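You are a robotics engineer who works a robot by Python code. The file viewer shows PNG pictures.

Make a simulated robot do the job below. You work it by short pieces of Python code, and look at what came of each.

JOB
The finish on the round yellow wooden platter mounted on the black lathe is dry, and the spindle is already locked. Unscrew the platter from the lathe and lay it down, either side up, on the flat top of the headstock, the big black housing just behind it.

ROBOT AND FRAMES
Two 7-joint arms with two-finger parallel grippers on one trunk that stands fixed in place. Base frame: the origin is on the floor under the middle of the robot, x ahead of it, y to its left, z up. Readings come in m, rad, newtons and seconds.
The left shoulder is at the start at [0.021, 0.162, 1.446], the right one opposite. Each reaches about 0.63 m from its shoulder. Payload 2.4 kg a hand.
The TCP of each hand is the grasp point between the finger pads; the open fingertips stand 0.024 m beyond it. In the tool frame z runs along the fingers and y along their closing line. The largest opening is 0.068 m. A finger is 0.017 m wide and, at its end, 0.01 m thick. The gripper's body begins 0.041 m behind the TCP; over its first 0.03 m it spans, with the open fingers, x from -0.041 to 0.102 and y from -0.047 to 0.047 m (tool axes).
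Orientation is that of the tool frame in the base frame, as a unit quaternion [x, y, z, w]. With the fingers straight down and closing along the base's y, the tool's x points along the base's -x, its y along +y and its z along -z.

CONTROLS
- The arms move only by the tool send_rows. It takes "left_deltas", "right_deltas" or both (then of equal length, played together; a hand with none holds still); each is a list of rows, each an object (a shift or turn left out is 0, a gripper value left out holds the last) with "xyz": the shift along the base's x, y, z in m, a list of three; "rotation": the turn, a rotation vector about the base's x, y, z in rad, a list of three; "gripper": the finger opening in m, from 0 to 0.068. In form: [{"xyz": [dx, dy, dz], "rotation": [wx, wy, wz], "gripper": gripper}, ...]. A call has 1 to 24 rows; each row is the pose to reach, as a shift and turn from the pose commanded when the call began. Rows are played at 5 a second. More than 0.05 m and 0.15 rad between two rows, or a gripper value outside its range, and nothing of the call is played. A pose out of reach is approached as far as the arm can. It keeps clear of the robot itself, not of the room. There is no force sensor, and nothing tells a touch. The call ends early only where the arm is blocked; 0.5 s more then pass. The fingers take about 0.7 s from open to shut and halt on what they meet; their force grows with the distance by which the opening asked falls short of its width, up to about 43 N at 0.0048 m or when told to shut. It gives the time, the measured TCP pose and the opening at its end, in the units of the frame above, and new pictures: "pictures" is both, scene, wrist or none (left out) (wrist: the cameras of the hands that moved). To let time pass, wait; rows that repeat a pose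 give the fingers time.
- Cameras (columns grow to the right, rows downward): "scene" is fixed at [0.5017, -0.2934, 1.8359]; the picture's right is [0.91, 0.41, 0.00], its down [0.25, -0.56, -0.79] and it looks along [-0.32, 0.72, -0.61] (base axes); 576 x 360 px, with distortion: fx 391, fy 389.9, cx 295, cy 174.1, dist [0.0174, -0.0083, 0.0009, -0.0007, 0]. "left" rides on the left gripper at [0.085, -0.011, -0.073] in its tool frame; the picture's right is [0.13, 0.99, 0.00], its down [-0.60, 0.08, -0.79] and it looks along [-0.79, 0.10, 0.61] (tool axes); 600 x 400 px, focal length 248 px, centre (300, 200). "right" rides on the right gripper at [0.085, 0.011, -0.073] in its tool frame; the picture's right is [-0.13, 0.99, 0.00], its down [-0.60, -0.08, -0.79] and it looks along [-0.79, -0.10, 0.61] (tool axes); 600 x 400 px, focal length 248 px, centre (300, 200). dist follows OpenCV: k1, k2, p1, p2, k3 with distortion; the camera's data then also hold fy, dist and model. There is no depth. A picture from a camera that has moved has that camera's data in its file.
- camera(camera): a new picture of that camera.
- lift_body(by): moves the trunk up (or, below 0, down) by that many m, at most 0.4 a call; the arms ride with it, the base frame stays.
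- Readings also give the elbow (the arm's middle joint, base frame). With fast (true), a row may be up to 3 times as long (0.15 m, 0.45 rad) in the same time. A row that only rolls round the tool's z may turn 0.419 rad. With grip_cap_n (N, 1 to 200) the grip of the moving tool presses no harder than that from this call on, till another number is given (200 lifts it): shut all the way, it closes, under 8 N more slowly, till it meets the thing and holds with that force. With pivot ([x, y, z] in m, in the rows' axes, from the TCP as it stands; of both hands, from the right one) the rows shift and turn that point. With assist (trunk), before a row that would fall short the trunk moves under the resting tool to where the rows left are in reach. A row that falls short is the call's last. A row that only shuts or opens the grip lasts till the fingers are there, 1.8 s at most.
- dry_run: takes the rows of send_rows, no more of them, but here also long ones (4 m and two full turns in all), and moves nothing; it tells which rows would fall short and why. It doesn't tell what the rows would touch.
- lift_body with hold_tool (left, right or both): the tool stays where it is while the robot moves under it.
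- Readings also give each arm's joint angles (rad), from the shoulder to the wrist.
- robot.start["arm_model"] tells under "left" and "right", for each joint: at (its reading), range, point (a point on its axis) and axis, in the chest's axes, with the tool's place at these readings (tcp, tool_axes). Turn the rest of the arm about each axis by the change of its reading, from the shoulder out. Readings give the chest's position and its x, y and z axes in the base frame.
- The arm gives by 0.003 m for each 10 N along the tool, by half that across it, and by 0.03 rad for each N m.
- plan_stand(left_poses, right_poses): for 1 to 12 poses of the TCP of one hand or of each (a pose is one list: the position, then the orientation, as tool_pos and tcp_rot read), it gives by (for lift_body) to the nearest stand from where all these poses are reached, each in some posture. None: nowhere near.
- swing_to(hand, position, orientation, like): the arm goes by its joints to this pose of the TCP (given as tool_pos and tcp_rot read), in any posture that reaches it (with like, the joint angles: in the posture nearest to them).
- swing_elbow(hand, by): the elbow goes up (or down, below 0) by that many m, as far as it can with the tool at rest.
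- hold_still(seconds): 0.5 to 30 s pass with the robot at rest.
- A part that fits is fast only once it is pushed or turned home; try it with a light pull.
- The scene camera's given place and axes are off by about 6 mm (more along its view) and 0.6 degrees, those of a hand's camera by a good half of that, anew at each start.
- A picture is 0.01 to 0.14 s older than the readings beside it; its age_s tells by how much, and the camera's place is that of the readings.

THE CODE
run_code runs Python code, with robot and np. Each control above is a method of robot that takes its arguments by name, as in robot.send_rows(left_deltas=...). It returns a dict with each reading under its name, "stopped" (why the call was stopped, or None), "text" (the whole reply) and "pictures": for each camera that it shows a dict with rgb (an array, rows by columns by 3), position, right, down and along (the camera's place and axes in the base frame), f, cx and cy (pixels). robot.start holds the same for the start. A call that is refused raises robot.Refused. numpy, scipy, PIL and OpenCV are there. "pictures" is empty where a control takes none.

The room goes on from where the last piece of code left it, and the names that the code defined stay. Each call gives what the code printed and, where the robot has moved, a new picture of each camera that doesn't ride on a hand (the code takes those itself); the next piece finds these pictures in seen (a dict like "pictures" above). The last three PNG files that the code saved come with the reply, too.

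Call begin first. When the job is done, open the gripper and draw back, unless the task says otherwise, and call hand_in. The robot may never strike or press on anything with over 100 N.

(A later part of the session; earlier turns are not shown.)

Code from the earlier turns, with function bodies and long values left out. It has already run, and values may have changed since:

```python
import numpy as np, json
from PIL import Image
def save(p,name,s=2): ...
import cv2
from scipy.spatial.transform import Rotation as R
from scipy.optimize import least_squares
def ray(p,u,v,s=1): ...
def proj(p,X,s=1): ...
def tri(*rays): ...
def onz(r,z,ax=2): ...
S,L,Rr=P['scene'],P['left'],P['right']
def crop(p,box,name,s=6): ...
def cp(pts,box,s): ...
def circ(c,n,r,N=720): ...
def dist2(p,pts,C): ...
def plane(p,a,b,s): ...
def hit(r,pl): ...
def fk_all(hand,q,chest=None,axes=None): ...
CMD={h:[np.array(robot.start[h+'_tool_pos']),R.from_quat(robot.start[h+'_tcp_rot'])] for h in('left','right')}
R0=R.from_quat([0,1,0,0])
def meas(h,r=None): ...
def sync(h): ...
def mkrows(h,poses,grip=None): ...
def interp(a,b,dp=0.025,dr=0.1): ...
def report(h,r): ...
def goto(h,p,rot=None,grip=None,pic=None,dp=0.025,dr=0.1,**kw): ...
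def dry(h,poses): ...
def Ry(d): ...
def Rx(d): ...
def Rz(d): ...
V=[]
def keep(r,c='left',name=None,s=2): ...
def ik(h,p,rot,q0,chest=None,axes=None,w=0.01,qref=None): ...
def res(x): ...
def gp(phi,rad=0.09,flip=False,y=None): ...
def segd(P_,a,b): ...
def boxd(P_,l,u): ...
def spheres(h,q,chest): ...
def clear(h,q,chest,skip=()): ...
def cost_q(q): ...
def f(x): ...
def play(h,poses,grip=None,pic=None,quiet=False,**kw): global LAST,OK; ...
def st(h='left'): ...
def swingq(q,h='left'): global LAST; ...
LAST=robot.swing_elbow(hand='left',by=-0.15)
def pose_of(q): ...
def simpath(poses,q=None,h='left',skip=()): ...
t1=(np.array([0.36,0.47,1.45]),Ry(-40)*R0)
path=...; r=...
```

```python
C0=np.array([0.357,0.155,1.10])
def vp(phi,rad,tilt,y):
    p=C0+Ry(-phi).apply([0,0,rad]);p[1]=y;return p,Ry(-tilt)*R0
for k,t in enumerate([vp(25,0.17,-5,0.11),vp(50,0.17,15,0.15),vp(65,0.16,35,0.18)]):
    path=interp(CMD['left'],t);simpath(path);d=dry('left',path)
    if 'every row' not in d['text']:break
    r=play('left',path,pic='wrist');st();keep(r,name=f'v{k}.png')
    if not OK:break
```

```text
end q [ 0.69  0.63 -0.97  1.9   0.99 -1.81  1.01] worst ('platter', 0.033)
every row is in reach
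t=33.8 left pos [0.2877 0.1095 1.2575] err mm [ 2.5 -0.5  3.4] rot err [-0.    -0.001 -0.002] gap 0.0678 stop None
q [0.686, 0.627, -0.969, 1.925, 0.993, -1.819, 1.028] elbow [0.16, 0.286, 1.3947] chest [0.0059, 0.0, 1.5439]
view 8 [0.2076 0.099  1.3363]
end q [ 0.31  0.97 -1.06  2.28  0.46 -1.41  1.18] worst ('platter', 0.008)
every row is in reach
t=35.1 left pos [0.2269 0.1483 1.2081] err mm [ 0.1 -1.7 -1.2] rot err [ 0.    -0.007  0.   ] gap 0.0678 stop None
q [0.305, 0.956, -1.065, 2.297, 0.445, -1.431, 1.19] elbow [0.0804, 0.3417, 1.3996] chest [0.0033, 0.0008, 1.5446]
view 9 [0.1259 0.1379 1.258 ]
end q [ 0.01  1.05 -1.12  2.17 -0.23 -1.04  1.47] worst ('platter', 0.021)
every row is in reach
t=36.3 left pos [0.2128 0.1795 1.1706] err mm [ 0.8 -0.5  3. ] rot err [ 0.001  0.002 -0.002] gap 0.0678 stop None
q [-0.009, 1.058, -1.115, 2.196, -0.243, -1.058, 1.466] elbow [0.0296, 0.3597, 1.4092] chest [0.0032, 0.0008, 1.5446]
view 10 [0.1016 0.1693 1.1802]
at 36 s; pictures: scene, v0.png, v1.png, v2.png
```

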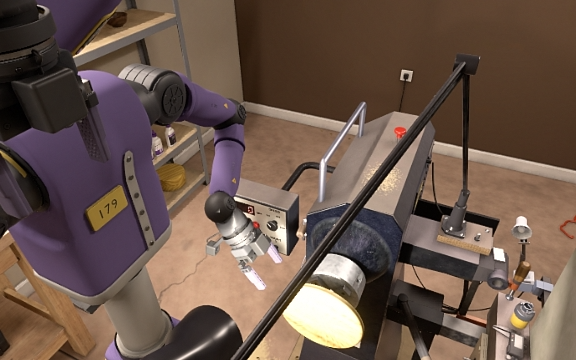

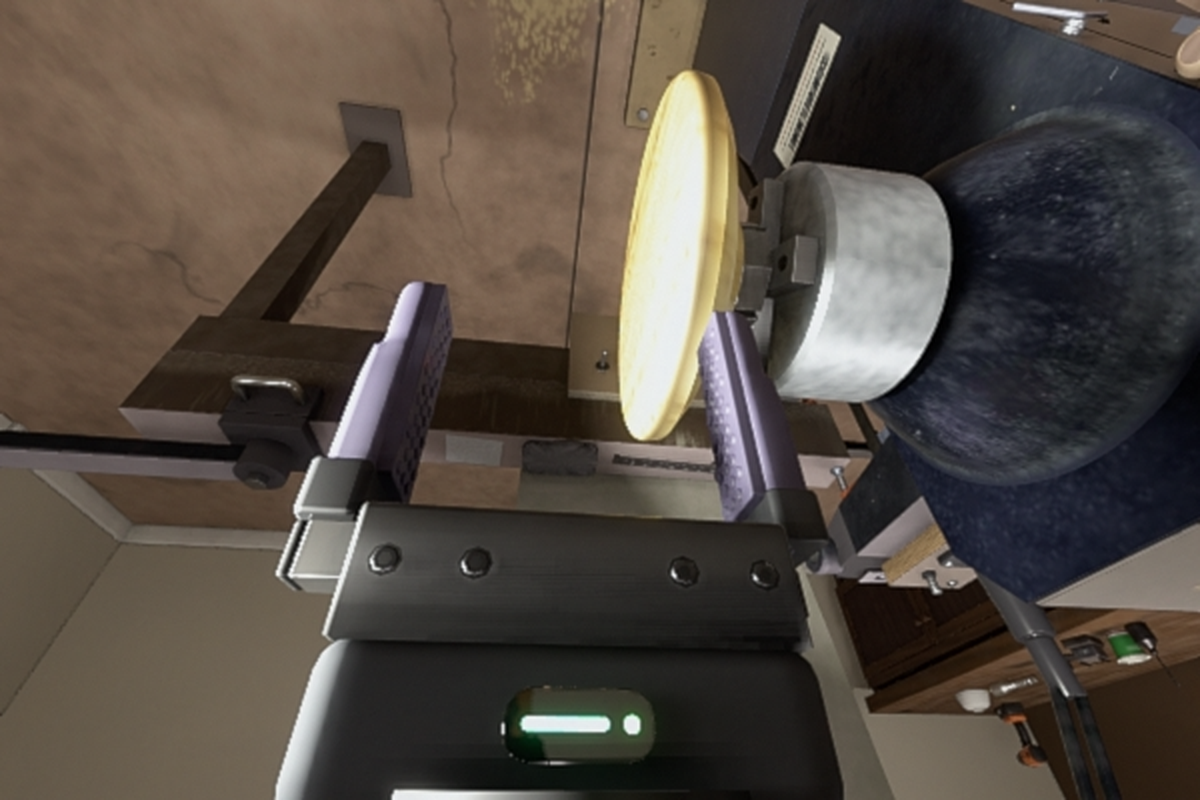

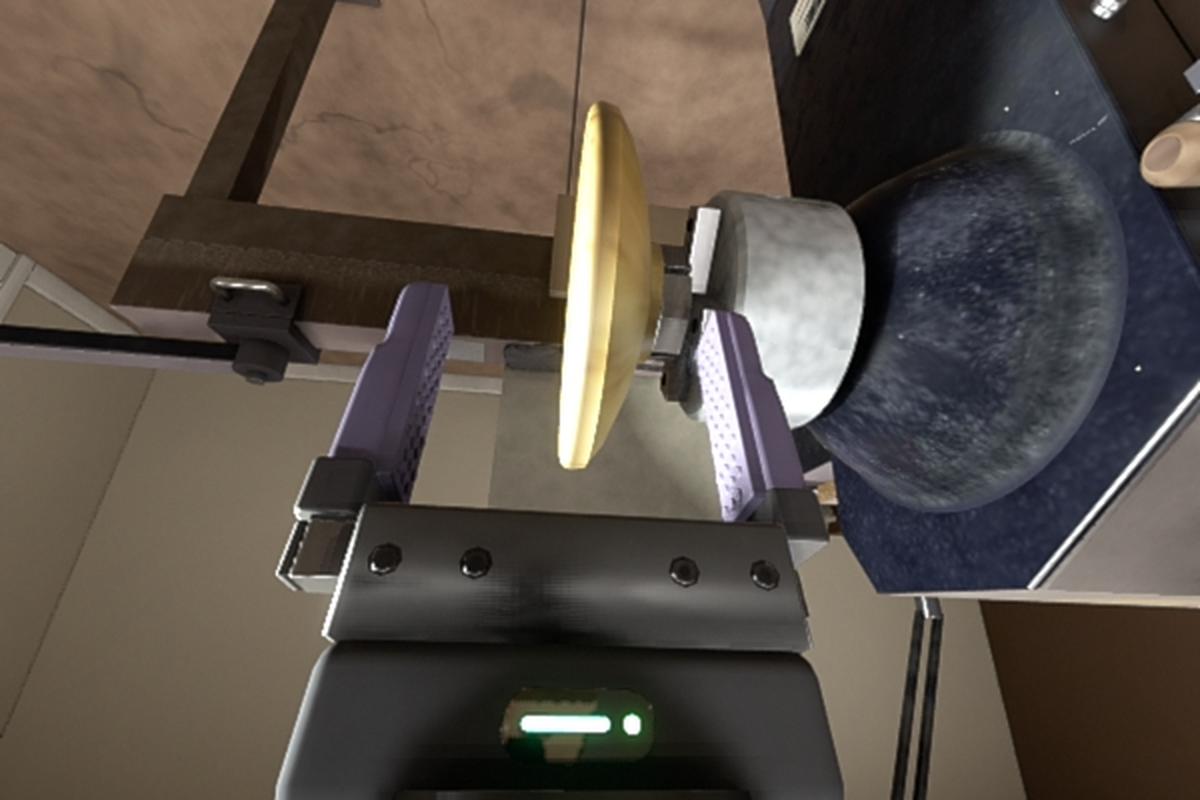

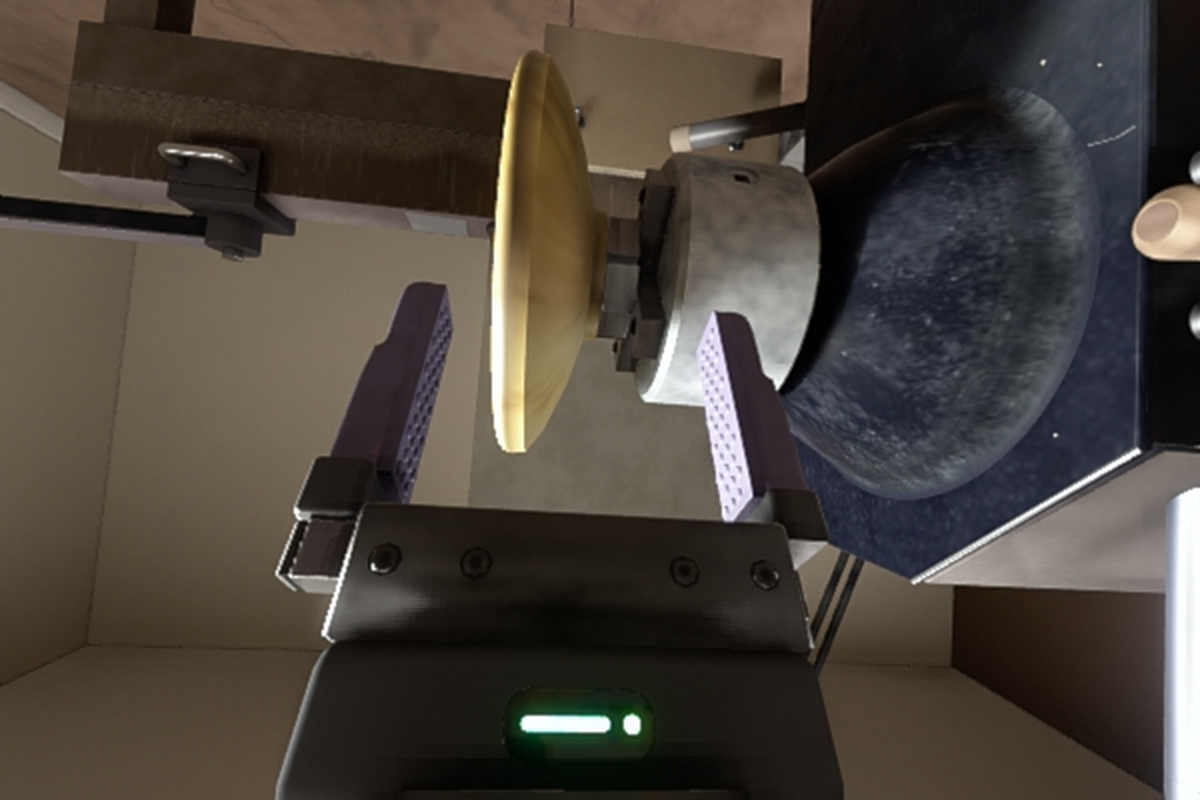

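```python
LV=[L]+[V[i] for i in (0,2,3,4,5,6,7,8,9,10)]
mask=np.full((800,1200),255,np.uint8)
cv2.fillPoly(mask,[np.array([(395,270),(460,270),(465,340),(425,495),(710,505),(685,340),(705,300),(760,305),(840,490),(840,560),(815,600),(860,800),(260,800),(310,610),(265,590),(300,450)])],0)
sift=cv2.SIFT_create(contrastThreshold=0.015)
def feats(p):
    g=cv2.resize(cv2.cvtColor(p['rgb'].astype(np.uint8),cv2.COLOR_RGB2GRAY),None,fx=2,fy=2,interpolation=cv2.INTER_CUBIC)
    return sift.detectAndCompute(g,mask)
F=[feats(p) for p in LV];bf=cv2.BFMatcher();MM=[]
def camR(p):
    M=np.c_[p['right'],p['down'],p['along']];u,_,vt=np.linalg.svd(M);return u@vt
def nrm(uv,f=248.5):
    uv=(uv+.5)/2-.5;return np.c_[(uv[:,0]-300)/f,(uv[:,1]-200)/f,np.ones(len(uv))]
def epi(x,i,j,a,b):
    dR=R.from_rotvec(x[:3]).as_matrix();Ri,Rj=camR(LV[i]),camR(LV[j])
    oi=LV[i]['position']+Ri@x[3:6];oj=LV[j]['position']+Rj@x[3:6]
    da=nrm(a)@(Ri@dR).T;db=nrm(b)@(Rj@dR).T;t=oj-oi
    e=(np.cross(t,da)*db).sum(1);l1=np.cross(t,da)@(Rj@dR);l2=np.cross(t,db)@(Ri@dR)
    return 248.5*e/np.sqrt((l1[:,:2]**2).sum(1)+(l2[:,:2]**2).sum(1))
for i in range(len(LV)):
    for j in range(i+1,len(LV)):
        m=[a for a,b in bf.knnMatch(F[i][1],F[j][1],k=2) if a.distance<0.7*b.distance]
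        if len(m)<8:continue
        a=np.array([F[i][0][k.queryIdx].pt for k in m]);b=np.array([F[j][0][k.trainIdx].pt for k in m])
        e=epi(np.zeros(6),i,j,a,b);k=np.abs(e)<4
        if k.sum()>=8:MM.append((i,j,a[k],b[k]))
print([(i,j,len(a)) for i,j,a,b in MM])
def f(x): return np.concatenate([epi(x,*m)/np.sqrt(max(1,len(m[2])/30)) for m in MM]+[x[:3]/0.006*.5,x[3:6]/0.003*.5])
o=least_squares(f,np.zeros(6),loss='soft_l1',f_scale=0.3,x_scale=0.003);XC=o.x
print(XC,np.median(np.abs(np.concatenate([epi(np.zeros(6),*m) for m in MM]))),np.median(np.abs(np.concatenate([epi(XC,*m) for m in MM]))))
print(np.sqrt(np.diag(np.linalg.inv(o.jac.T@o.jac)))*0.3)
```

```text
[(0, 1, 177), (0, 2, 93), (0, 3, 622), (0, 4, 40), (0, 5, 247), (0, 6, 87), (0, 7, 44), (0, 8, 25), (1, 2, 992), (1, 3, 105), (1, 4, 28), (1, 5, 231), (1, 6, 649), (1, 7, 186), (1, 8, 131), (1, 9, 78), (1, 10, 44), (2, 3, 59), (2, 4, 21), (2, 5, 130), (2, 6, 741), (2, 7, 251), (2, 8, 163), (2, 9, 100), (2, 10, 52), (3, 4, 27), (3, 5, 129), (3, 6, 54), (3, 7, 40), (3, 8, 25), (3, 9, 12), (4, 5, 19), (4, 6, 18), (4, 7, 15), (4, 8, 11), (5, 6, 158), (5, 7, 66), (5, 8, 41), (5, 9, 10), (6, 7, 378), (6, 8, 219), (6, 9, 167), (6, 10, 114), (7, 8, 411), (7, 9, 267), (7, 10, 132), (8, 9, 229), (8, 10, 86), (9, 10, 411)]
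[ 0.0059  0.0008  0.0048 -0.1511 -0.0141 -0.021 ] 0.6784448634585559 0.46365302065881486
[0.0005 0.0003 0.0002 0.0263 0.0021 0.0028]
at 36 s; pictures: none, as the robot has not moved
```

```python
RS=[camR(p) for p in LV];NV=len(LV)
MN=[(i,j,nrm(a),nrm(b)) for i,j,a,b in MM]
rs=np.random.default_rng(1)
MN=[(i,j,a[k],b[k]) for i,j,a,b in MN for k in [rs.permutation(len(a))[:120]]]
def cams(x):
    dR=R.from_rotvec(x[:3]).as_matrix();out=[]
    for i in range(NV):
        d=x[6+6*i:12+6*i]
        out.append((LV[i]['position']+RS[i]@x[3:6]+d[3:],R.from_rotvec(d[:3]).as_matrix()@RS[i]@dR))
    return out
def epis(cs):
    o=[]
    for i,j,a,b in MN:
        (oi,Ri),(oj,Rj)=cs[i],cs[j];da=a@Ri.T;db=b@Rj.T;t=oj-oi
        c1=np.cross(t,da);e=(c1*db).sum(1);l1=c1@Rj;l2=np.cross(t,db)@Ri
        o.append(248.5*e/np.sqrt((l1[:,:2]**2).sum(1)+(l2[:,:2]**2).sum(1)))
    return np.concatenate(o)
sig=np.r_[[0.006]*3,[0.003]*3,np.tile([0.0015]*3+[0.001]*3,NV)]
def rob(e,s=0.25): return np.sign(e)*np.sqrt(np.log1p((e/s)**2))
def f(x): return np.r_[rob(epis(cams(x)))*0.7,x/sig]
o=least_squares(f,np.zeros(len(sig)),x_scale=sig,max_nfev=30);XB=o.x
print(XB[:6]);print(XB[6:].reshape(-1,6));print(np.median(np.abs(epis(cams(XB)))))
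def mk(p,c):
    q=dict(p);q['position']=c[0];q['right'],q['down'],q['along']=c[1].T;return q
LC=[mk(p,c) for p,c in zip(LV,cams(XB))]
def corr(p):
    Ri=camR(p);return mk(p,(p['position']+Ri@XB[3:6],Ri@R.from_rotvec(XB[:3]).as_matrix()))
```

```text
[ 0.0058  0.0004  0.0018  0.0009 -0.0024 -0.0069]
[[ 0.0013  0.0006 -0.0002  0.      0.0007  0.0002]
 [ 0.0002 -0.0004  0.0002  0.001   0.0003  0.0008]
 [ 0.0009  0.0001 -0.     -0.0004  0.0005  0.001 ]
 [-0.0006  0.0013 -0.0009 -0.0007  0.0006 -0.0001]
 [ 0.0007  0.0004 -0.0003  0.0002 -0.0006 -0.0004]
 [-0.0007 -0.0004  0.0016  0.0002 -0.0016 -0.0002]
 [-0.0004  0.0001  0.0008 -0.0016 -0.      0.0003]
 [-0.0003 -0.0012 -0.0014 -0.     -0.0005 -0.0009]
 [-0.      0.0002 -0.0004  0.0014  0.0003 -0.0001]
 [-0.0001 -0.0001  0.0007  0.0004  0.0005 -0.0006]
 [-0.0006 -0.0003 -0.0002 -0.0005  0.     -0.    ]]
0.10631524135553014
at 36 s; pictures: none, as the robot has not moved
```

```python
from scipy.spatial import ConvexHull
from scipy.ndimage import map_coordinates,gaussian_filter
from PIL import ImageDraw
def rings(x):
    c=np.array([x[0],x[1],x[2]]);n=np.array([x[3],1,x[4]]);n/=np.linalg.norm(n)
    r1,t2,r2,t3,r3=x[5:10]
    return [circ(c+n*t,n,r_,180) for t,r_ in[(0,r1-0.002),(0.0025,r1),(t2,r2),(t3,r3)]]
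def outline(p,x):
    uv=proj(p,np.vstack(rings(x)));h=ConvexHull(uv);return uv[h.vertices],h.equations
def edgepts(p,x,w):
    uv,_=outline(p,x);uv=np.vstack([uv,uv[:1]]);s=np.r_[0,np.cumsum(np.linalg.norm(np.diff(uv,axis=0),axis=1))]
    ss=np.arange(0,s[-1],3.);q=np.c_[np.interp(ss,s,uv[:,0]),np.interp(ss,s,uv[:,1])]
    t=np.roll(q,-1,0)-np.roll(q,1,0);t/=np.linalg.norm(t,axis=1)[:,None];n=np.c_[t[:,1],-t[:,0]]
    im=p['rgb'].astype(float);y=np.sqrt(np.clip((im[...,0]+im[...,1])/2,0,255))*16+0.8*(im[...,1]-im[...,2])
    out=[];d=np.arange(-w,w+.01,0.1)
    for a,b in zip(q,n):
        if not(3<a[0]<596 and 3<a[1]<396) or mask[int(a[1]*2),int(a[0]*2)]==0:continue
        pr=map_coordinates(y,[a[1]+d*b[1],a[0]+d*b[0]],order=3,prefilter=False);g=-np.gradient(pr)*10;k=np.argmax(g)
        if 0<k<len(d)-1 and g[k]>8:out.append(a+d[k]*b)
    return np.array(out)
x=np.array([0.3575,0.148,1.101,0,0,0.094,0.010,0.092,0.035,0.028]);use=[1,2,5,6,7,8,9,10]
for w in (5,3,2,1.5):
    E={i:edgepts(LC[i],x,w) for i in use}
    def f(x):
        o=[]
        for i in use:
            _,eq=outline(LC[i],x);o.append((E[i]@eq[:,:2].T+eq[:,2]).max(1))
        return np.concatenate(o)
    o=least_squares(f,x,loss='cauchy',f_scale=0.4,x_scale=0.001,diff_step=None);x=o.x;print(x,np.median(np.abs(o.fun)))
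XP=x
def overlay(p,curves,s=3,box=None,pts=None):
    im=Image.fromarray(p['rgb'].astype(np.uint8));im=im.resize((im.width*s,im.height*s),Image.BICUBIC);d=ImageDraw.Draw(im)
    for C in curves:d.line([tuple(v) for v in proj(p,C,s)],fill=(0,255,255),width=1)
    if pts is not None:
        for v in (pts+.5)*s-.5:d.ellipse([v[0]-1,v[1]-1,v[0]+1,v[1]+1],fill=(255,0,0))
    return im.crop([b*s for b in box]) if box else im
ims=[overlay(LC[i],rings(XP),4,b,E[i]) for i,b in[(7,(255,0,365,240)),(8,(290,0,400,240)),(9,(260,0,370,240)),(10,(230,0,340,240))]]
Image.fromarray(np.hstack([np.array(i) for i in ims])).save('a.png')
```

```text
[ 0.3533  0.1458  1.0998 -0.0029 -0.0053  0.0915  0.0134  0.0908  0.0373
  0.0398] 0.33900769975110734
[ 0.3526  0.1458  1.0995 -0.0014 -0.005   0.0917  0.0143  0.091   0.0371
  0.0417] 0.31041813555589215
[ 0.3526  0.1458  1.0994 -0.0015 -0.0047  0.0918  0.0145  0.0909  0.037
  0.0419] 0.2929504947422856
[ 0.3527  0.1458  1.0994 -0.0014 -0.0046  0.0918  0.0144  0.0908  0.0371
  0.0416] 0.2933789453591089
at 36 s; pictures: a.png
```

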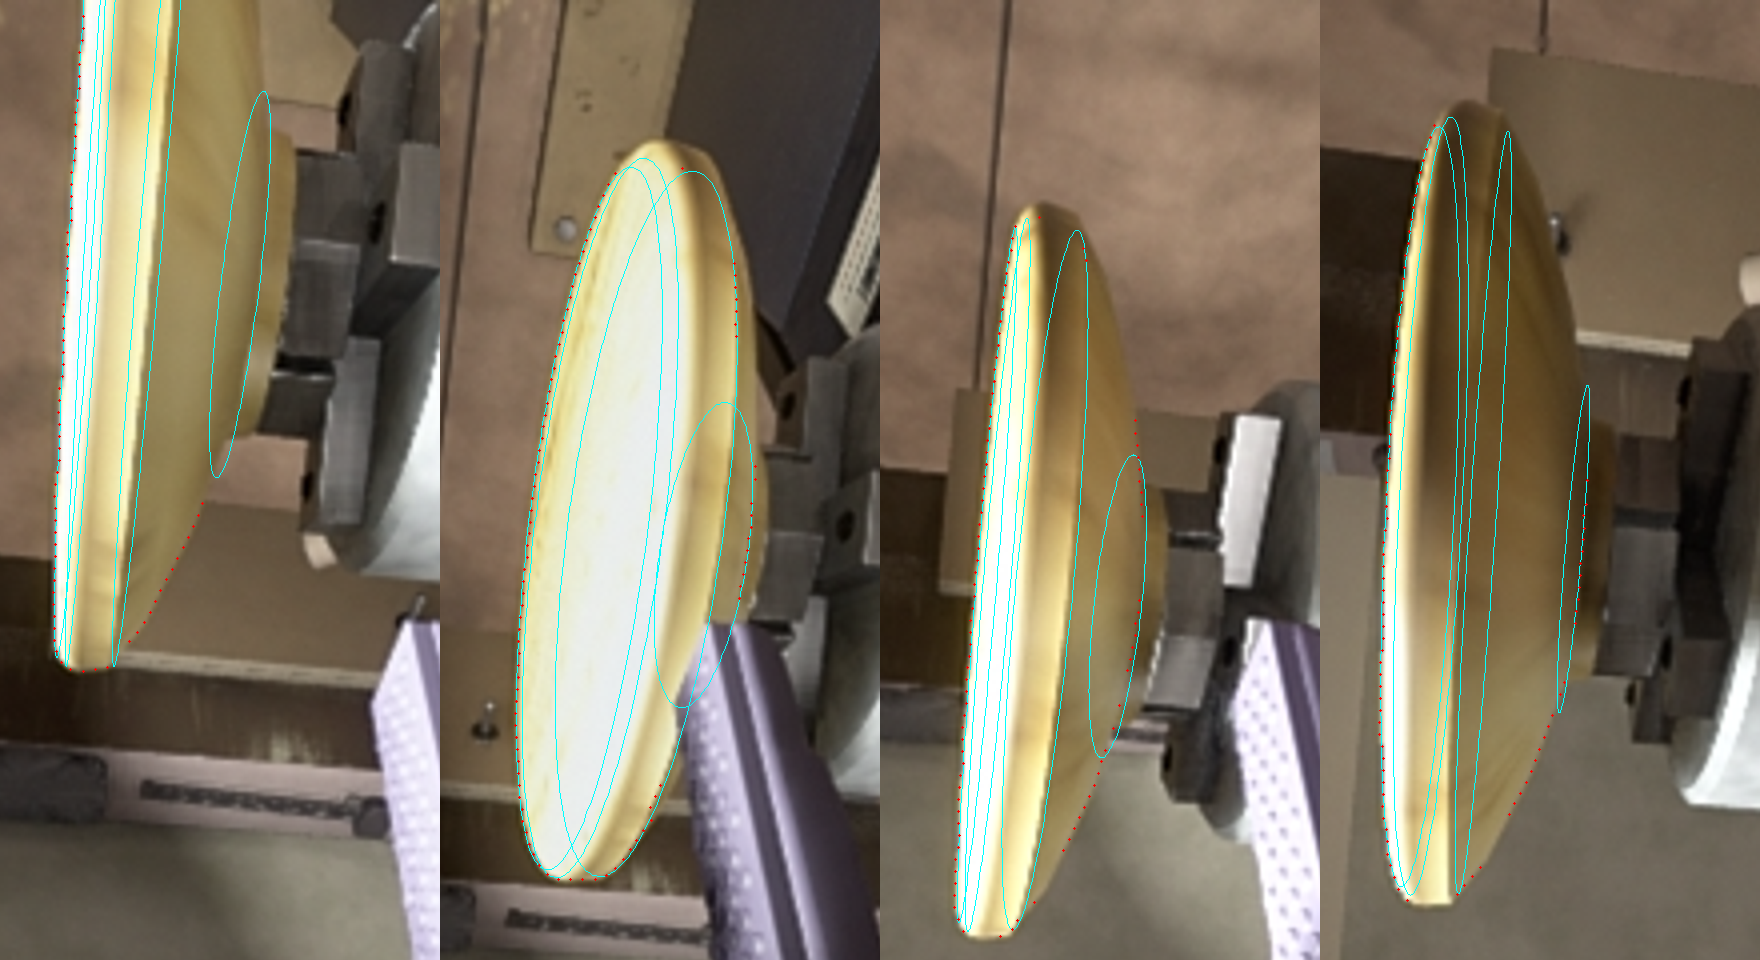

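```python
man={7:cp([(75,671),(100,668)],(255,0),4),8:cp([(215,139),(245,146),(125,883),(190,153)],(290,0),4),9:cp([(158,202),(185,210),(105,939)],(260,0),4),10:cp([(145,100),(175,108),(105,905)],(230,0),4),
1:cp([(222,85),(250,92),(240,917)],(190,20),6),2:cp([(220,72),(245,78),(205,950)],(205,25),6),5:cp([(228,236)],(0,0),2),0:cp([(390,475)],(120,0),7)}
x=XP.copy()
for w in (2,2,1.5):
    E={i:edgepts(LC[i],x,w) for i in use}
    def f(x):
        o=[]
        for i in use:
            _,eq=outline(LC[i],x);o.append(rob((E[i]@eq[:,:2].T+eq[:,2]).max(1),0.5)*0.4)
        for i in man:
            _,eq=outline(LC[i],x);o.append((np.array(man[i])@eq[:,:2].T+eq[:,2]).max(1)*2)
        return np.concatenate(o)
    o=least_squares(f,x,x_scale=0.001);x=o.x;print(x,o.fun[-20:]/2)
XP=x
ims=[overlay(LC[i],rings(XP),4,b,E[i]) for i,b in[(7,(255,0,365,240)),(8,(290,0,400,240)),(9,(260,0,370,240)),(10,(230,0,340,240))]]
Image.fromarray(np.hstack([np.array(i) for i in ims])).save('a.png')
print('front far corner',tri(ray(LC[0],556,219,2),ray(LC[5],510,361,2),ray(LC[3],516,193,2),ray(LC[6],797,456,2),ray(LC[2],803,470,2),ray(LC[7],979,515,2),ray(LC[8],1037,603,2)))
print('front near corner',tri(ray(LC[6],893,306,2),ray(LC[2],871,349,2),ray(LC[1],806,322,2),ray(LC[9],1032,588,2),ray(LC[10],916,582,2)))
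print('red',tri(ray(LC[0],921,225,2),ray(LC[5],1074,384,2),ray(LC[3],857,194,2)))
print('rail bend',tri(ray(LC[5],648,30,2),ray(LC[1],1045,228,2)))
print('rail foot',tri(ray(LC[6],1065,58,2),ray(LC[1],908,153,2),ray(LC[2],982,165,2)))
print('rear far',tri(ray(LC[0],1036,272,2),ray(LC[3],977,245,2)))
```

```text
[ 0.3509  0.1462  1.0991  0.0014 -0.0049  0.0939  0.0136  0.0931  0.0363
  0.0432] [ 0.4161 -0.3897  0.0954  0.2164  0.5746 -0.4441  0.0494 -0.3698  0.6577
  0.1763 -0.0223  0.5358  0.2766  0.2022 -0.1104  0.2731  0.2484  0.0513
 -0.2619  0.0905]
[ 0.3508  0.1462  1.0992  0.0022 -0.0046  0.0939  0.0148  0.093   0.0362
  0.0441] [ 0.4691 -0.3608  0.0719  0.1665  0.6109 -0.4034  0.0769 -0.3613  0.6427
  0.2543  0.0333  0.4933  0.2531  0.1666 -0.0753  0.2445  0.2089  0.0931
 -0.2252  0.1322]
[ 0.3508  0.1462  1.0993  0.0024 -0.004   0.0939  0.0157  0.0929  0.0364
  0.0426] [ 0.4464 -0.3666  0.0079  0.1346  0.5803 -0.4085  0.0608 -0.3459  0.5918
  0.2729  0.0876  0.4221  0.2078  0.1408 -0.0709  0.2012  0.1831  0.0902
 -0.2096  0.1419]
front far corner (array([0.4337, 0.3643, 1.2414]), [0.0025, 0.0022, 0.0045, 0.003, 0.0107, 0.0027, 0.0022])
front near corner (array([0.3294, 0.3603, 1.2433]), [0.0005, 0.0018, 0.0009, 0.0017, 0.0014])
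red (array([0.379 , 0.664 , 1.2809]), [0.0002, 0.0004, 0.0004])
rail bend (array([0.2542, 0.4075, 1.2917]), [0.0008, 0.0008])
rail foot (array([0.2525, 0.4085, 1.1865]), [0.0005, 0.0004, 0.0007])
rear far (array([0.4365, 0.8458, 1.2396]), [0.0004, 0.0004])
at 36 s; pictures: a.png
```

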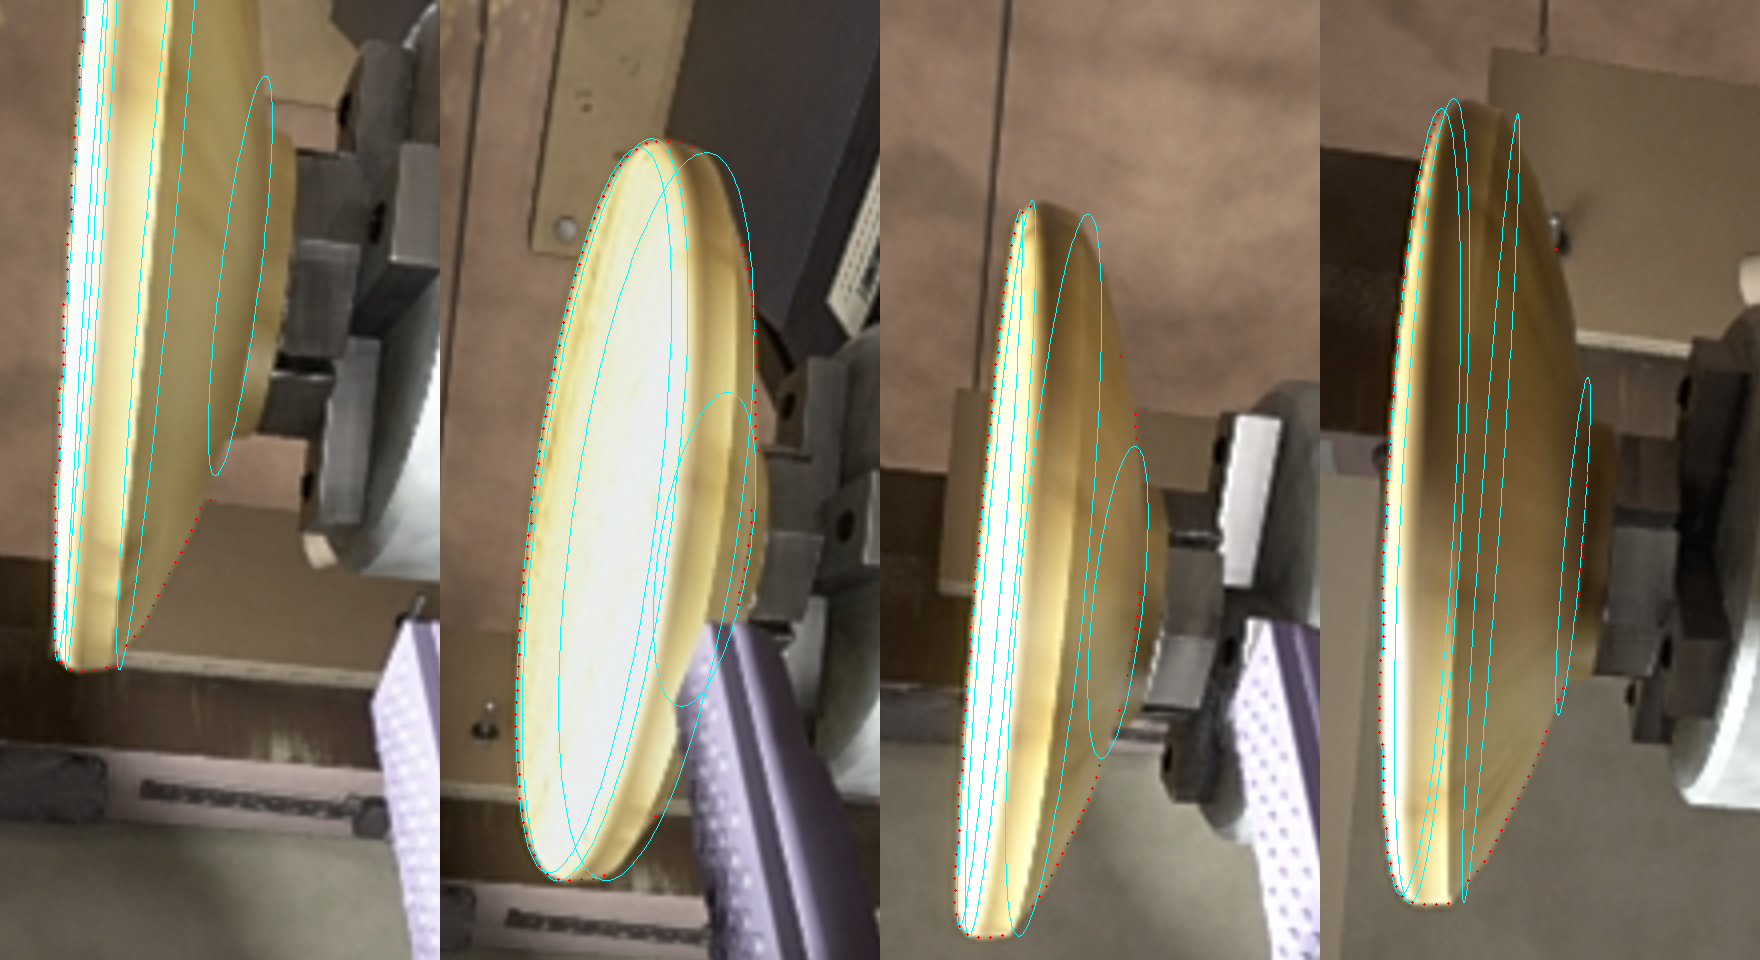

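```python
def enh(p,box,s,lo_=150):
    b=p['rgb'][box[1]:box[3],box[0]:box[2],2].astype(float)
    b=np.clip((b-lo_)/(255-lo_),0,1)**1.5*255
    return np.array(Image.fromarray(b.astype(np.uint8)).resize(((box[2]-box[0])*s,(box[3]-box[1])*s),Image.BICUBIC))
Image.fromarray(np.hstack([enh(S,(275,270,375,355),10,60)[:840],enh(V[1],(435,0,525,105),8,60),enh(V[8],(300,20,385,230),4,100)])).save('a.png')
```

```text
at 36 s; pictures: none, as the robot has not moved
```

View /workdir/runs/start0/a.png

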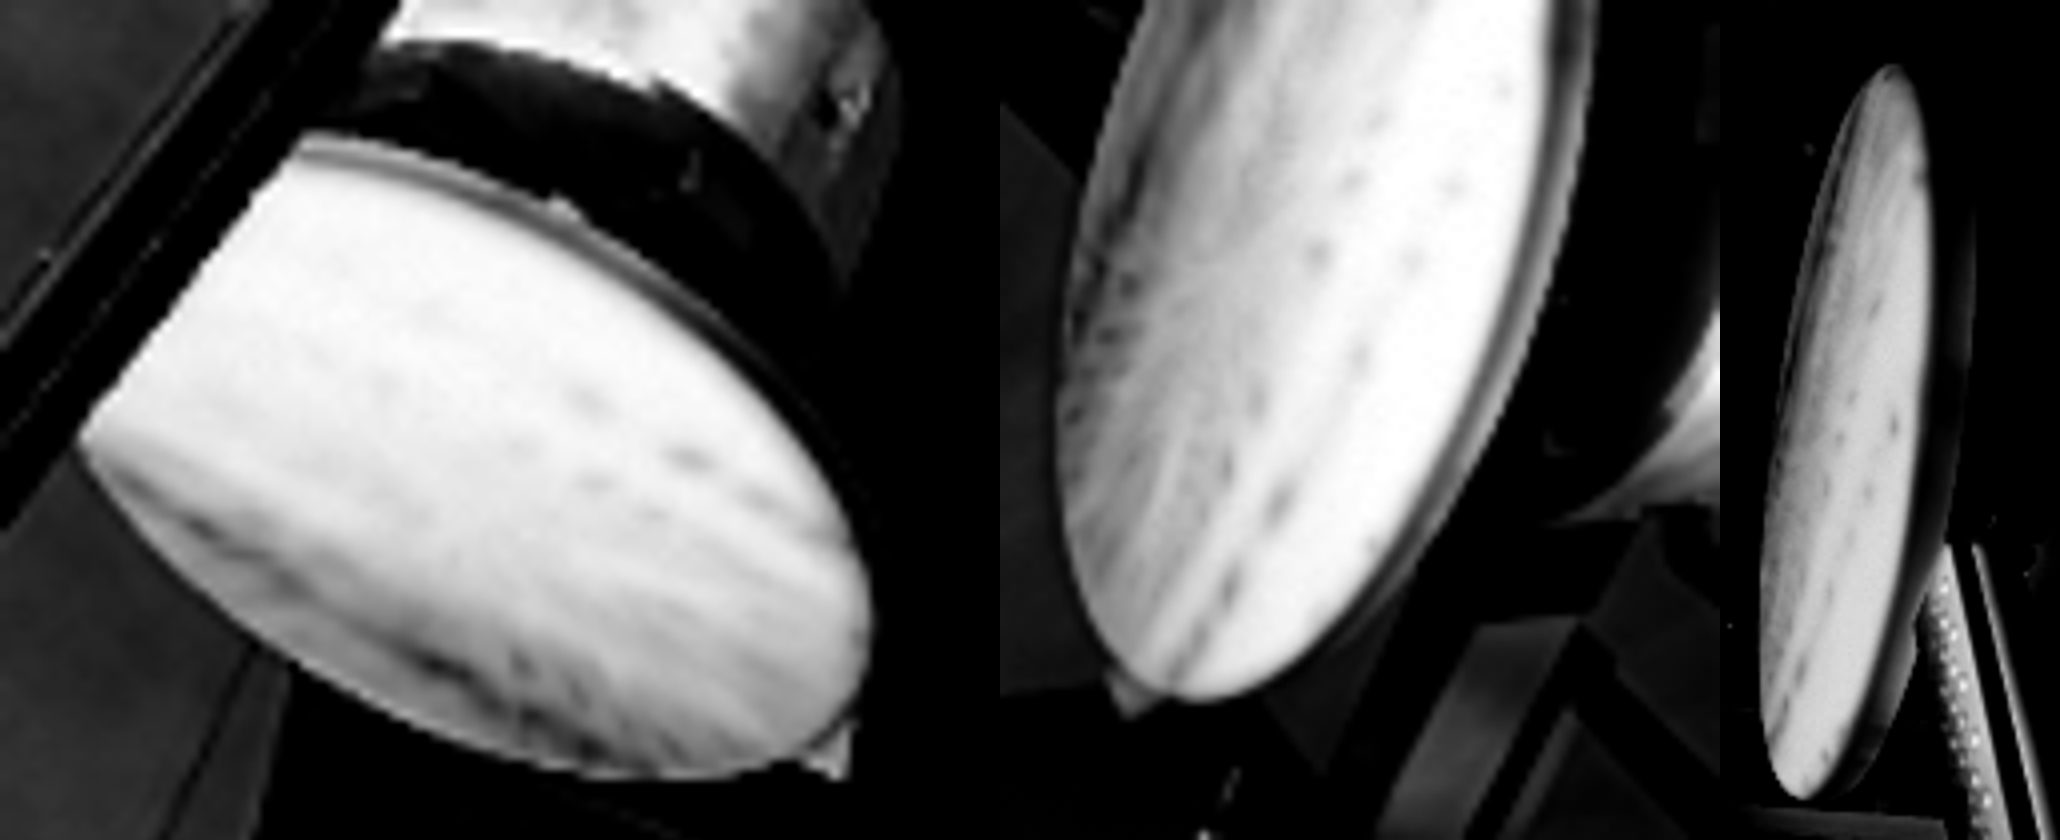

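```python
p=LC[10];tp,tr=meas('left')
cs=[tp+tr.apply([[0.0085,s*0.034,-0.02],[0.0085,s*0.034,0.024],[-0.0085,s*0.034,0.024],[-0.0085,s*0.034,-0.02]]) for s in(-1,1)]
overlay(corr(V[10]),cs,5,(150,120,430,280)).save('a.png')
overlay(V[10],cs,5,(150,120,430,280)).save('b.png')
AX=np.array([0.351,0.0,1.099]);RT=0.090
def gp(phi,y,rad=RT):
    p=AX+Ry(-phi).apply([0,0,rad]);p[1]=y;return p,Ry(-phi)*R0
q=np.array(LAST['left_joint angles'])
for phi in range(70,-45,-10):
    q,e=ik('left',*gp(phi,0.158),q,LAST['chest position'],LAST['chest axes']);print(phi,np.round(q,2),round(e,3),np.round(fk_all('left',q,LAST['chest position'])[2][3],2),clear('left',q,np.array(LAST['chest position']),('platter',)))
d=dry('left',[gp(60,0.158,0.15)]+[gp(a,0.158) for a in range(60,-40,-5)])
```

```text
70 [ 0.1   0.7  -1.34  1.52 -1.21 -1.05  2.19] 0.0 [0.04 0.3  1.35] ('ctrl', 0.102)
60 [ 0.17  0.81 -1.34  1.74 -0.87 -1.    1.94] 0.0 [0.05 0.32 1.36] ('ctrl', 0.115)
50 [ 0.29  0.87 -1.36  1.88 -0.5  -1.    1.71] 0.0 [0.07 0.33 1.38] ('ctrl', 0.128)
40 [ 0.43  0.91 -1.36  1.95 -0.12 -1.02  1.51] 0.0 [0.09 0.33 1.39] ('lampH', 0.129)
30 [ 0.57  0.9  -1.36  1.94  0.25 -1.07  1.32] 0.0 [0.11 0.33 1.41] ('rail', 0.122)
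20 [ 0.69  0.85 -1.33  1.84  0.58 -1.13  1.12] 0.0 [0.13 0.32 1.41] ('rail', 0.115)
10 [ 0.79  0.77 -1.3   1.67  0.85 -1.23  0.93] 0.0 [0.16 0.31 1.42] ('rail', 0.112)
0 [ 0.87  0.65 -1.27  1.42  1.05 -1.34  0.74] 0.0 [0.18 0.28 1.42] ('lampU', 0.104)
-10 [ 0.94  0.47 -1.25  1.05  1.18 -1.46  0.53] 0.0 [0.2  0.25 1.42] ('lampU', 0.095)
-20 [ 1.08  0.1  -1.22  0.23  1.21 -1.49  0.12] 0.042 [0.23 0.16 1.44] ('lampU', 0.084)
-30 [ 1.08  0.1  -1.25  0.23  1.25 -1.56  0.12] 0.385 [0.23 0.16 1.44] ('lampU', 0.083)
-40 [ 1.08  0.1  -1.28  0.23  1.28 -1.61  0.12] 0.728 [0.23 0.16 1.44] ('lampU', 0.085)
left hand would fall short: row 19, 20, 21 (row 19: the arm is stretched; short by 0.009 m and 0.087 rad; no clear posture reaches the last pose from here; with assist the robot looks for a place from which the rows are in reach)
at 36 s; pictures: scene, a.png, b.png
```

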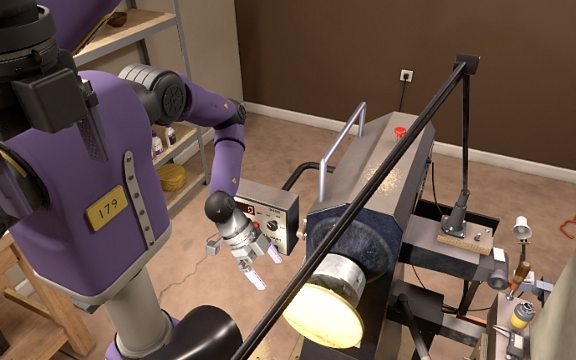

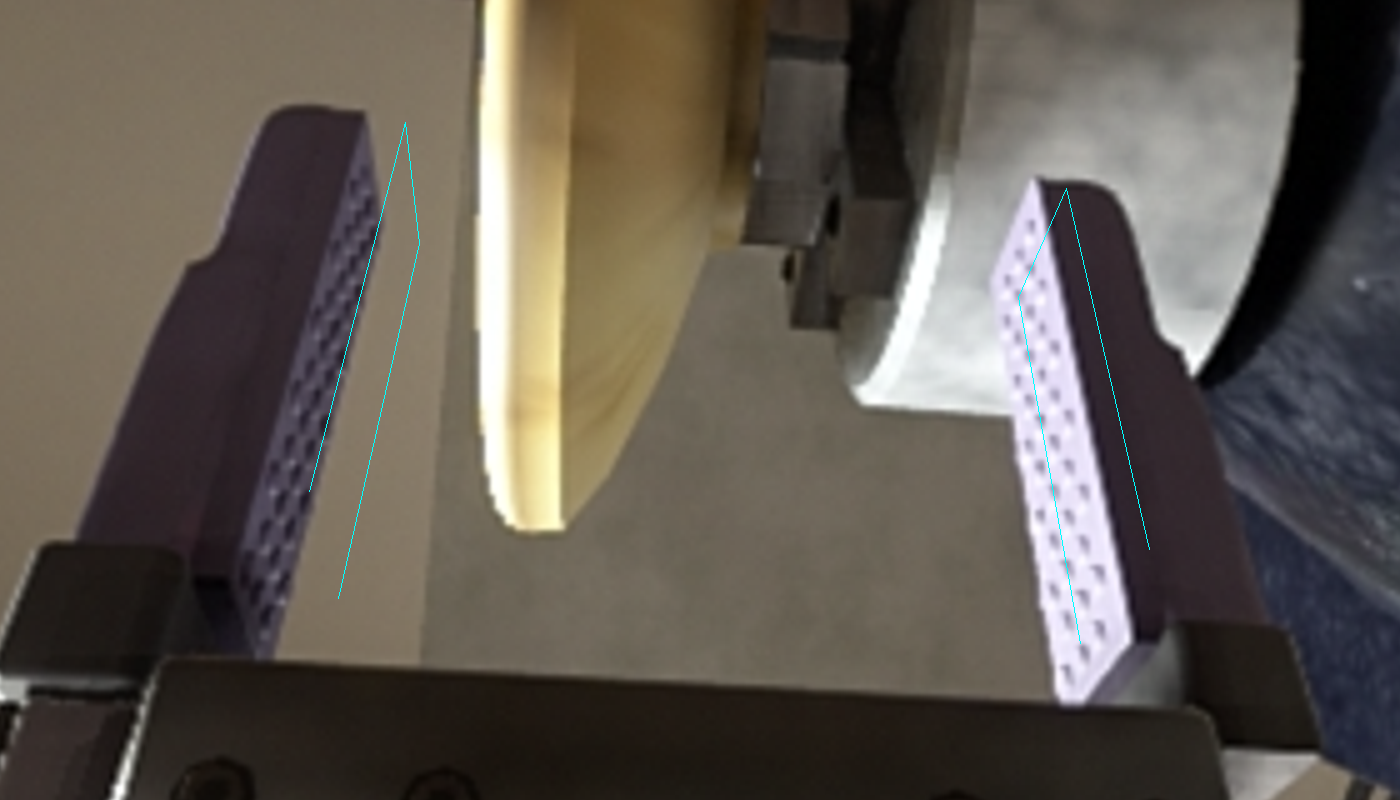

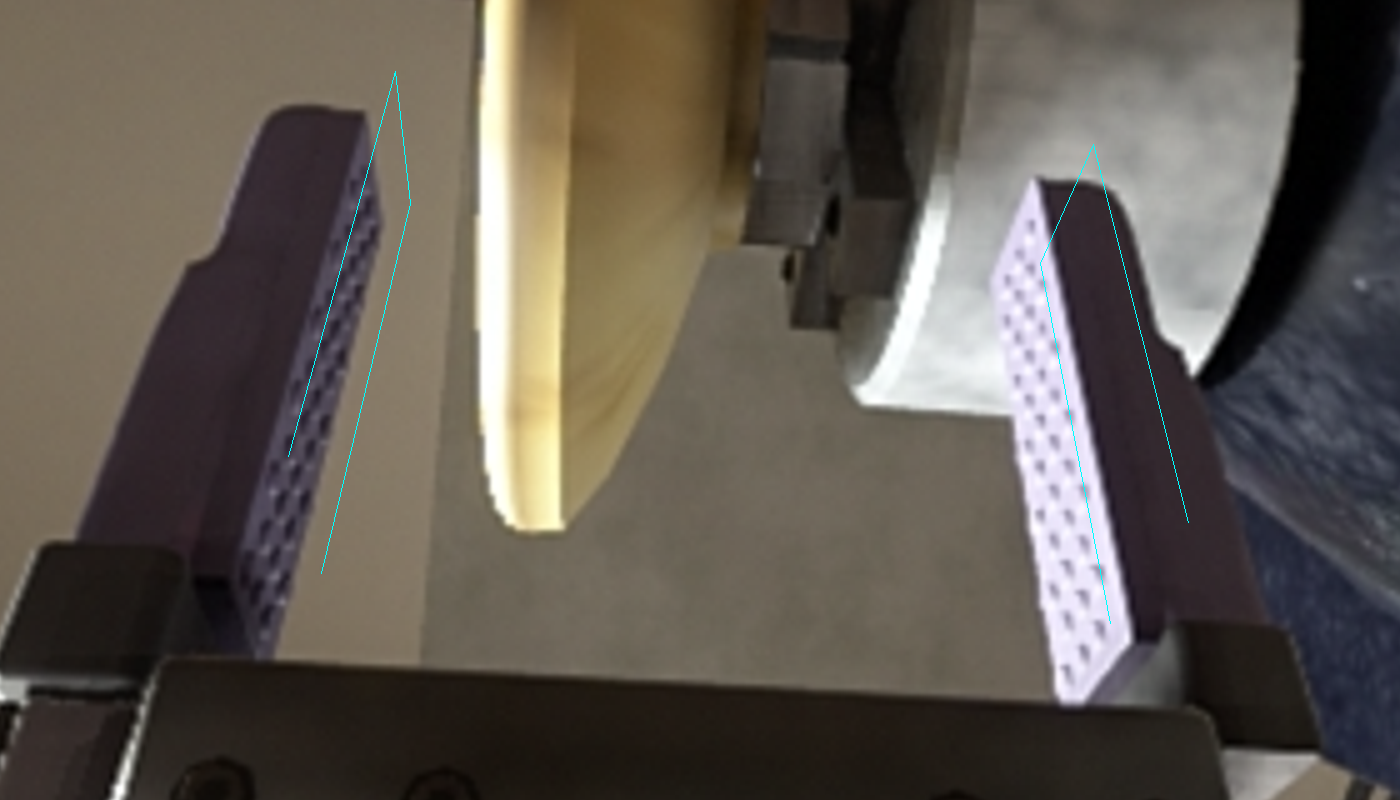

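```python
ft=np.array(cp([(363,111),(382,222),(1038,178),(991,280)],(150,120),5))
fp=tp+tr.apply([[0.0085,-0.034,0.024],[-0.0085,-0.034,0.024],[0.0085,0.034,0.024],[-0.0085,0.034,0.024]])
def fing(x):
    p=V[10];Ri=camR(p);q=mk(p,(p['position']+Ri@x[3:6],Ri@R.from_rotvec(x[:3]).as_matrix()));return (proj(q,fp)-ft).ravel()
def f(x): return np.r_[rob(epis(cams(x)))*0.7,x/sig,fing(x)/0.7]
o=least_squares(f,XB,x_scale=sig,max_nfev=30);XB=o.x
print(XB[:6],fing(XB),np.median(np.abs(epis(cams(XB)))))
LC=[mk(p,c) for p,c in zip(LV,cams(XB))]
x=XP.copy();x[1]+=0.003
for w in (3,2,1.5):
    E={i:edgepts(LC[i],x,w) for i in use}
    def f(x):
        o=[]
        for i in use:
            _,eq=outline(LC[i],x);o.append(rob((E[i]@eq[:,:2].T+eq[:,2]).max(1),0.5)*0.4)
        for i in man:
            _,eq=outline(LC[i],x);o.append((np.array(man[i])@eq[:,:2].T+eq[:,2]).max(1)*2)
        return np.concatenate(o)
    o=least_squares(f,x,x_scale=0.001);x=o.x;print(x)
XP=x
print('front far corner',tri(ray(LC[5],510,361,2),ray(LC[3],516,193,2),ray(LC[6],797,456,2),ray(LC[7],979,515,2),ray(LC[8],1037,603,2)))
print('front near corner',tri(ray(LC[6],893,306,2),ray(LC[2],871,349,2),ray(LC[1],806,322,2),ray(LC[9],1032,588,2),ray(LC[10],916,582,2)))
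```

```text
[ 0.0063  0.0011  0.0016  0.0043 -0.001  -0.0053] [ 0.4198 -1.1623  0.1573  1.5278 -0.3705 -0.9782 -0.1571  1.0055] 0.10666930319217748
[ 0.352   0.1501  1.0998  0.0016 -0.0039  0.0937  0.0158  0.0927  0.0364
  0.0422]
[ 0.352   0.1501  1.0998  0.0016 -0.0039  0.0937  0.016   0.0927  0.0363
  0.0419]
[ 0.352   0.1501  1.0998  0.0015 -0.0034  0.0938  0.0161  0.0927  0.0364
  0.0415]
front far corner (array([0.4366, 0.3675, 1.2421]), [0.0012, 0.0028, 0.0046, 0.001, 0.0006])
front near corner (array([0.3306, 0.3639, 1.2436]), [0.0005, 0.0018, 0.0009, 0.0017, 0.0014])
at 36 s; pictures: none, as the robot has not moved
```

```python
AX=np.array([0.352,0.0,1.100]);YG=0.163
def arc(a,b,y0,y1=None,rad=RT,step=5):
    y1=y0 if y1 is None else y1;n=int(np.ceil(abs(b-a)/step))
    return [gp(a+(b-a)*t,y0+(y1-y0)*t,rad) for t in np.arange(1,n+1)/n]
r=goto('left',*gp(55,YG,0.145),grip=0.046)
r=play('left',arc(55,-5,YG,rad=0.14,step=6),pic='wrist');keep(r,name='v0.png');st()
if OK:
    r=goto('left',*gp(-5,YG),dp=0.012);r=play('left',[gp(-5,YG)]*3,pic='wrist');keep(r,name='v1.png');st()
```

```text
t=37.5 left pos [0.232  0.1614 1.1852] err mm [-1.2 -1.6  2. ] rot err [ 0.    -0.003  0.   ] gap 0.0458 stop None
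t=40.0 left pos [0.368  0.1632 1.2398] err mm [3.8 0.2 0.3] rot err [-0.004  0.003 -0.006] gap 0.0458 stop None
view 11 [0.289  0.1521 1.3187]
q [0.829, 0.586, -0.958, 1.422, 1.012, -1.672, 0.632] elbow [0.1875, 0.2756, 1.4143] chest [0.0059, -0.0002, 1.5456]
t=41.6 left pos [0.3616 0.161  1.1916] err mm [ 1.8 -2.   1.9] rot err [-0.002  0.003 -0.006] gap 0.0458 stop None
t=42.4 left pos [0.3611 0.1611 1.1916] err mm [ 1.3 -1.9  1.9] rot err [-0.002  0.003 -0.006] gap 0.0458 stop None
view 12 [0.2833 0.1523 1.2713]
q [0.756, 0.541, -0.991, 1.304, 0.948, -1.534, 0.583] elbow [0.1788, 0.2688, 1.3981] chest [0.0058, -0.0002, 1.5456]
at 42 s; pictures: scene, v0.png, v1.png
```

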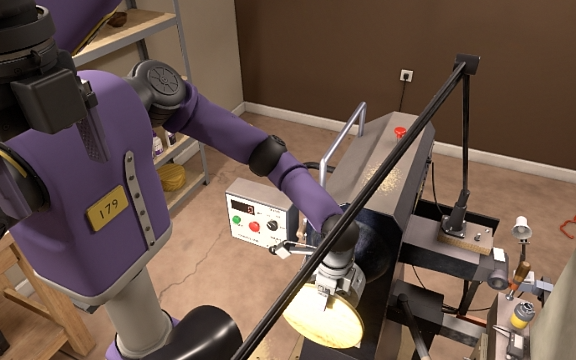

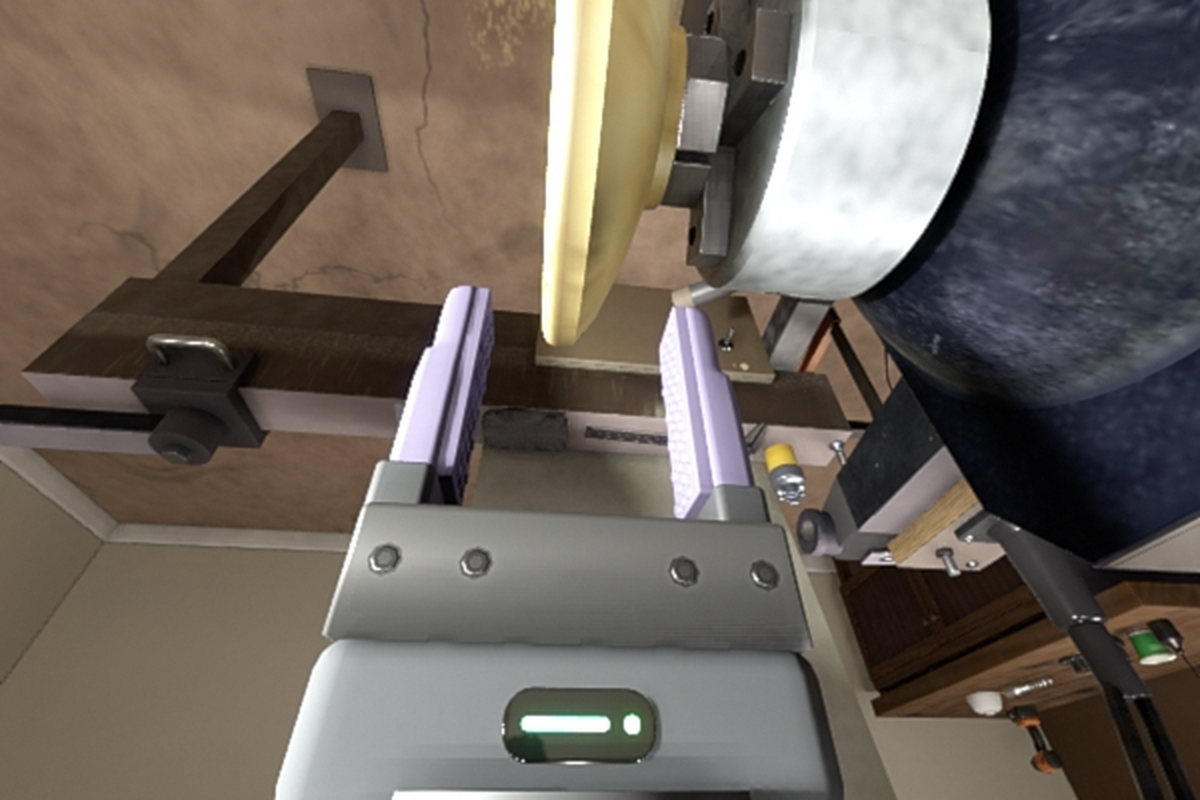

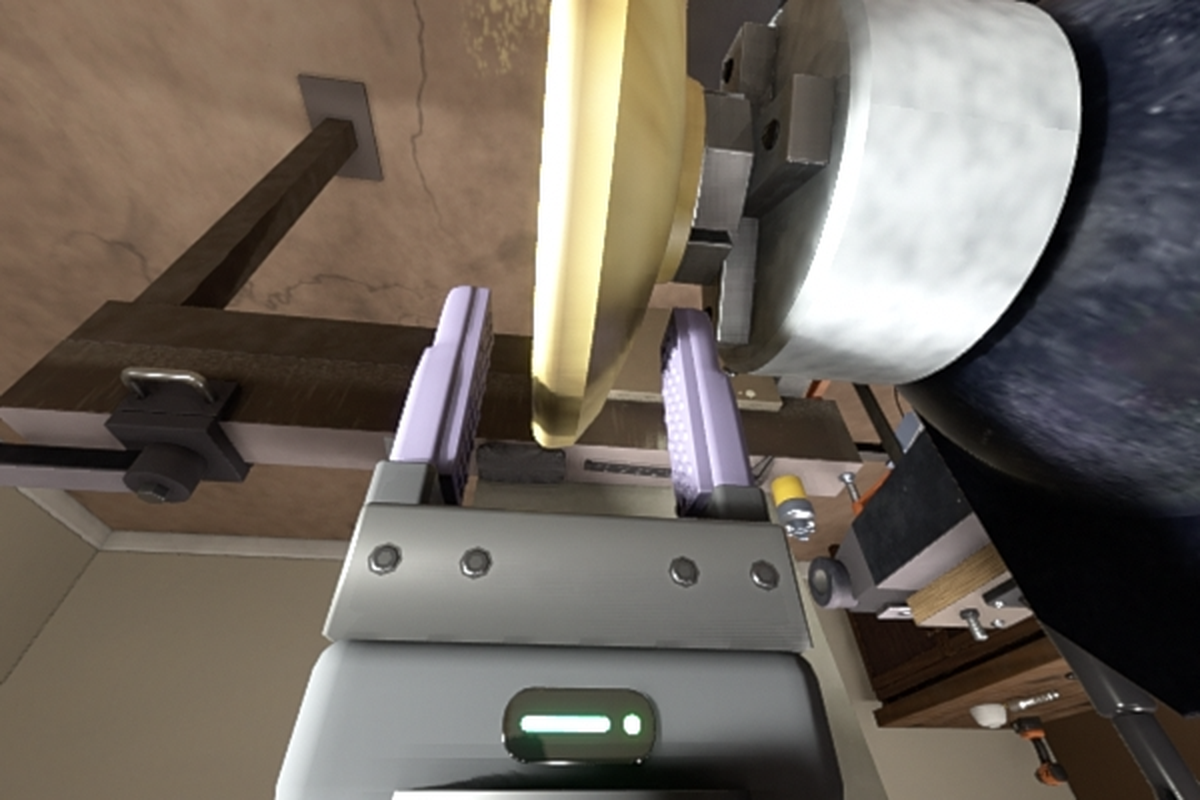

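```python
CMD['left'][0]=CMD['left'][0]+np.array([0.0014,-0.0005,0.001])
r=play('left',[gp(-5,YG)]*2)
r=play('left',[gp(-5,YG)]*6,grip=0.0,grip_cap_n=15,pic='wrist');keep(r,name='v0.png')
```

```text
t=43.1 left pos [0.3597 0.1613 1.1899] err mm [-0.1 -1.7  0.2] rot err [-0.002  0.003 -0.006] gap 0.0458 stop None
t=45.8 left pos [0.3608 0.1639 1.1905] err mm [1.  0.9 0.8] rot err [ 0.002  0.001 -0.002] gap 0.0269 stop None
view 13 [0.282  0.1528 1.27  ]
at 46 s; pictures: scene, v0.png
```

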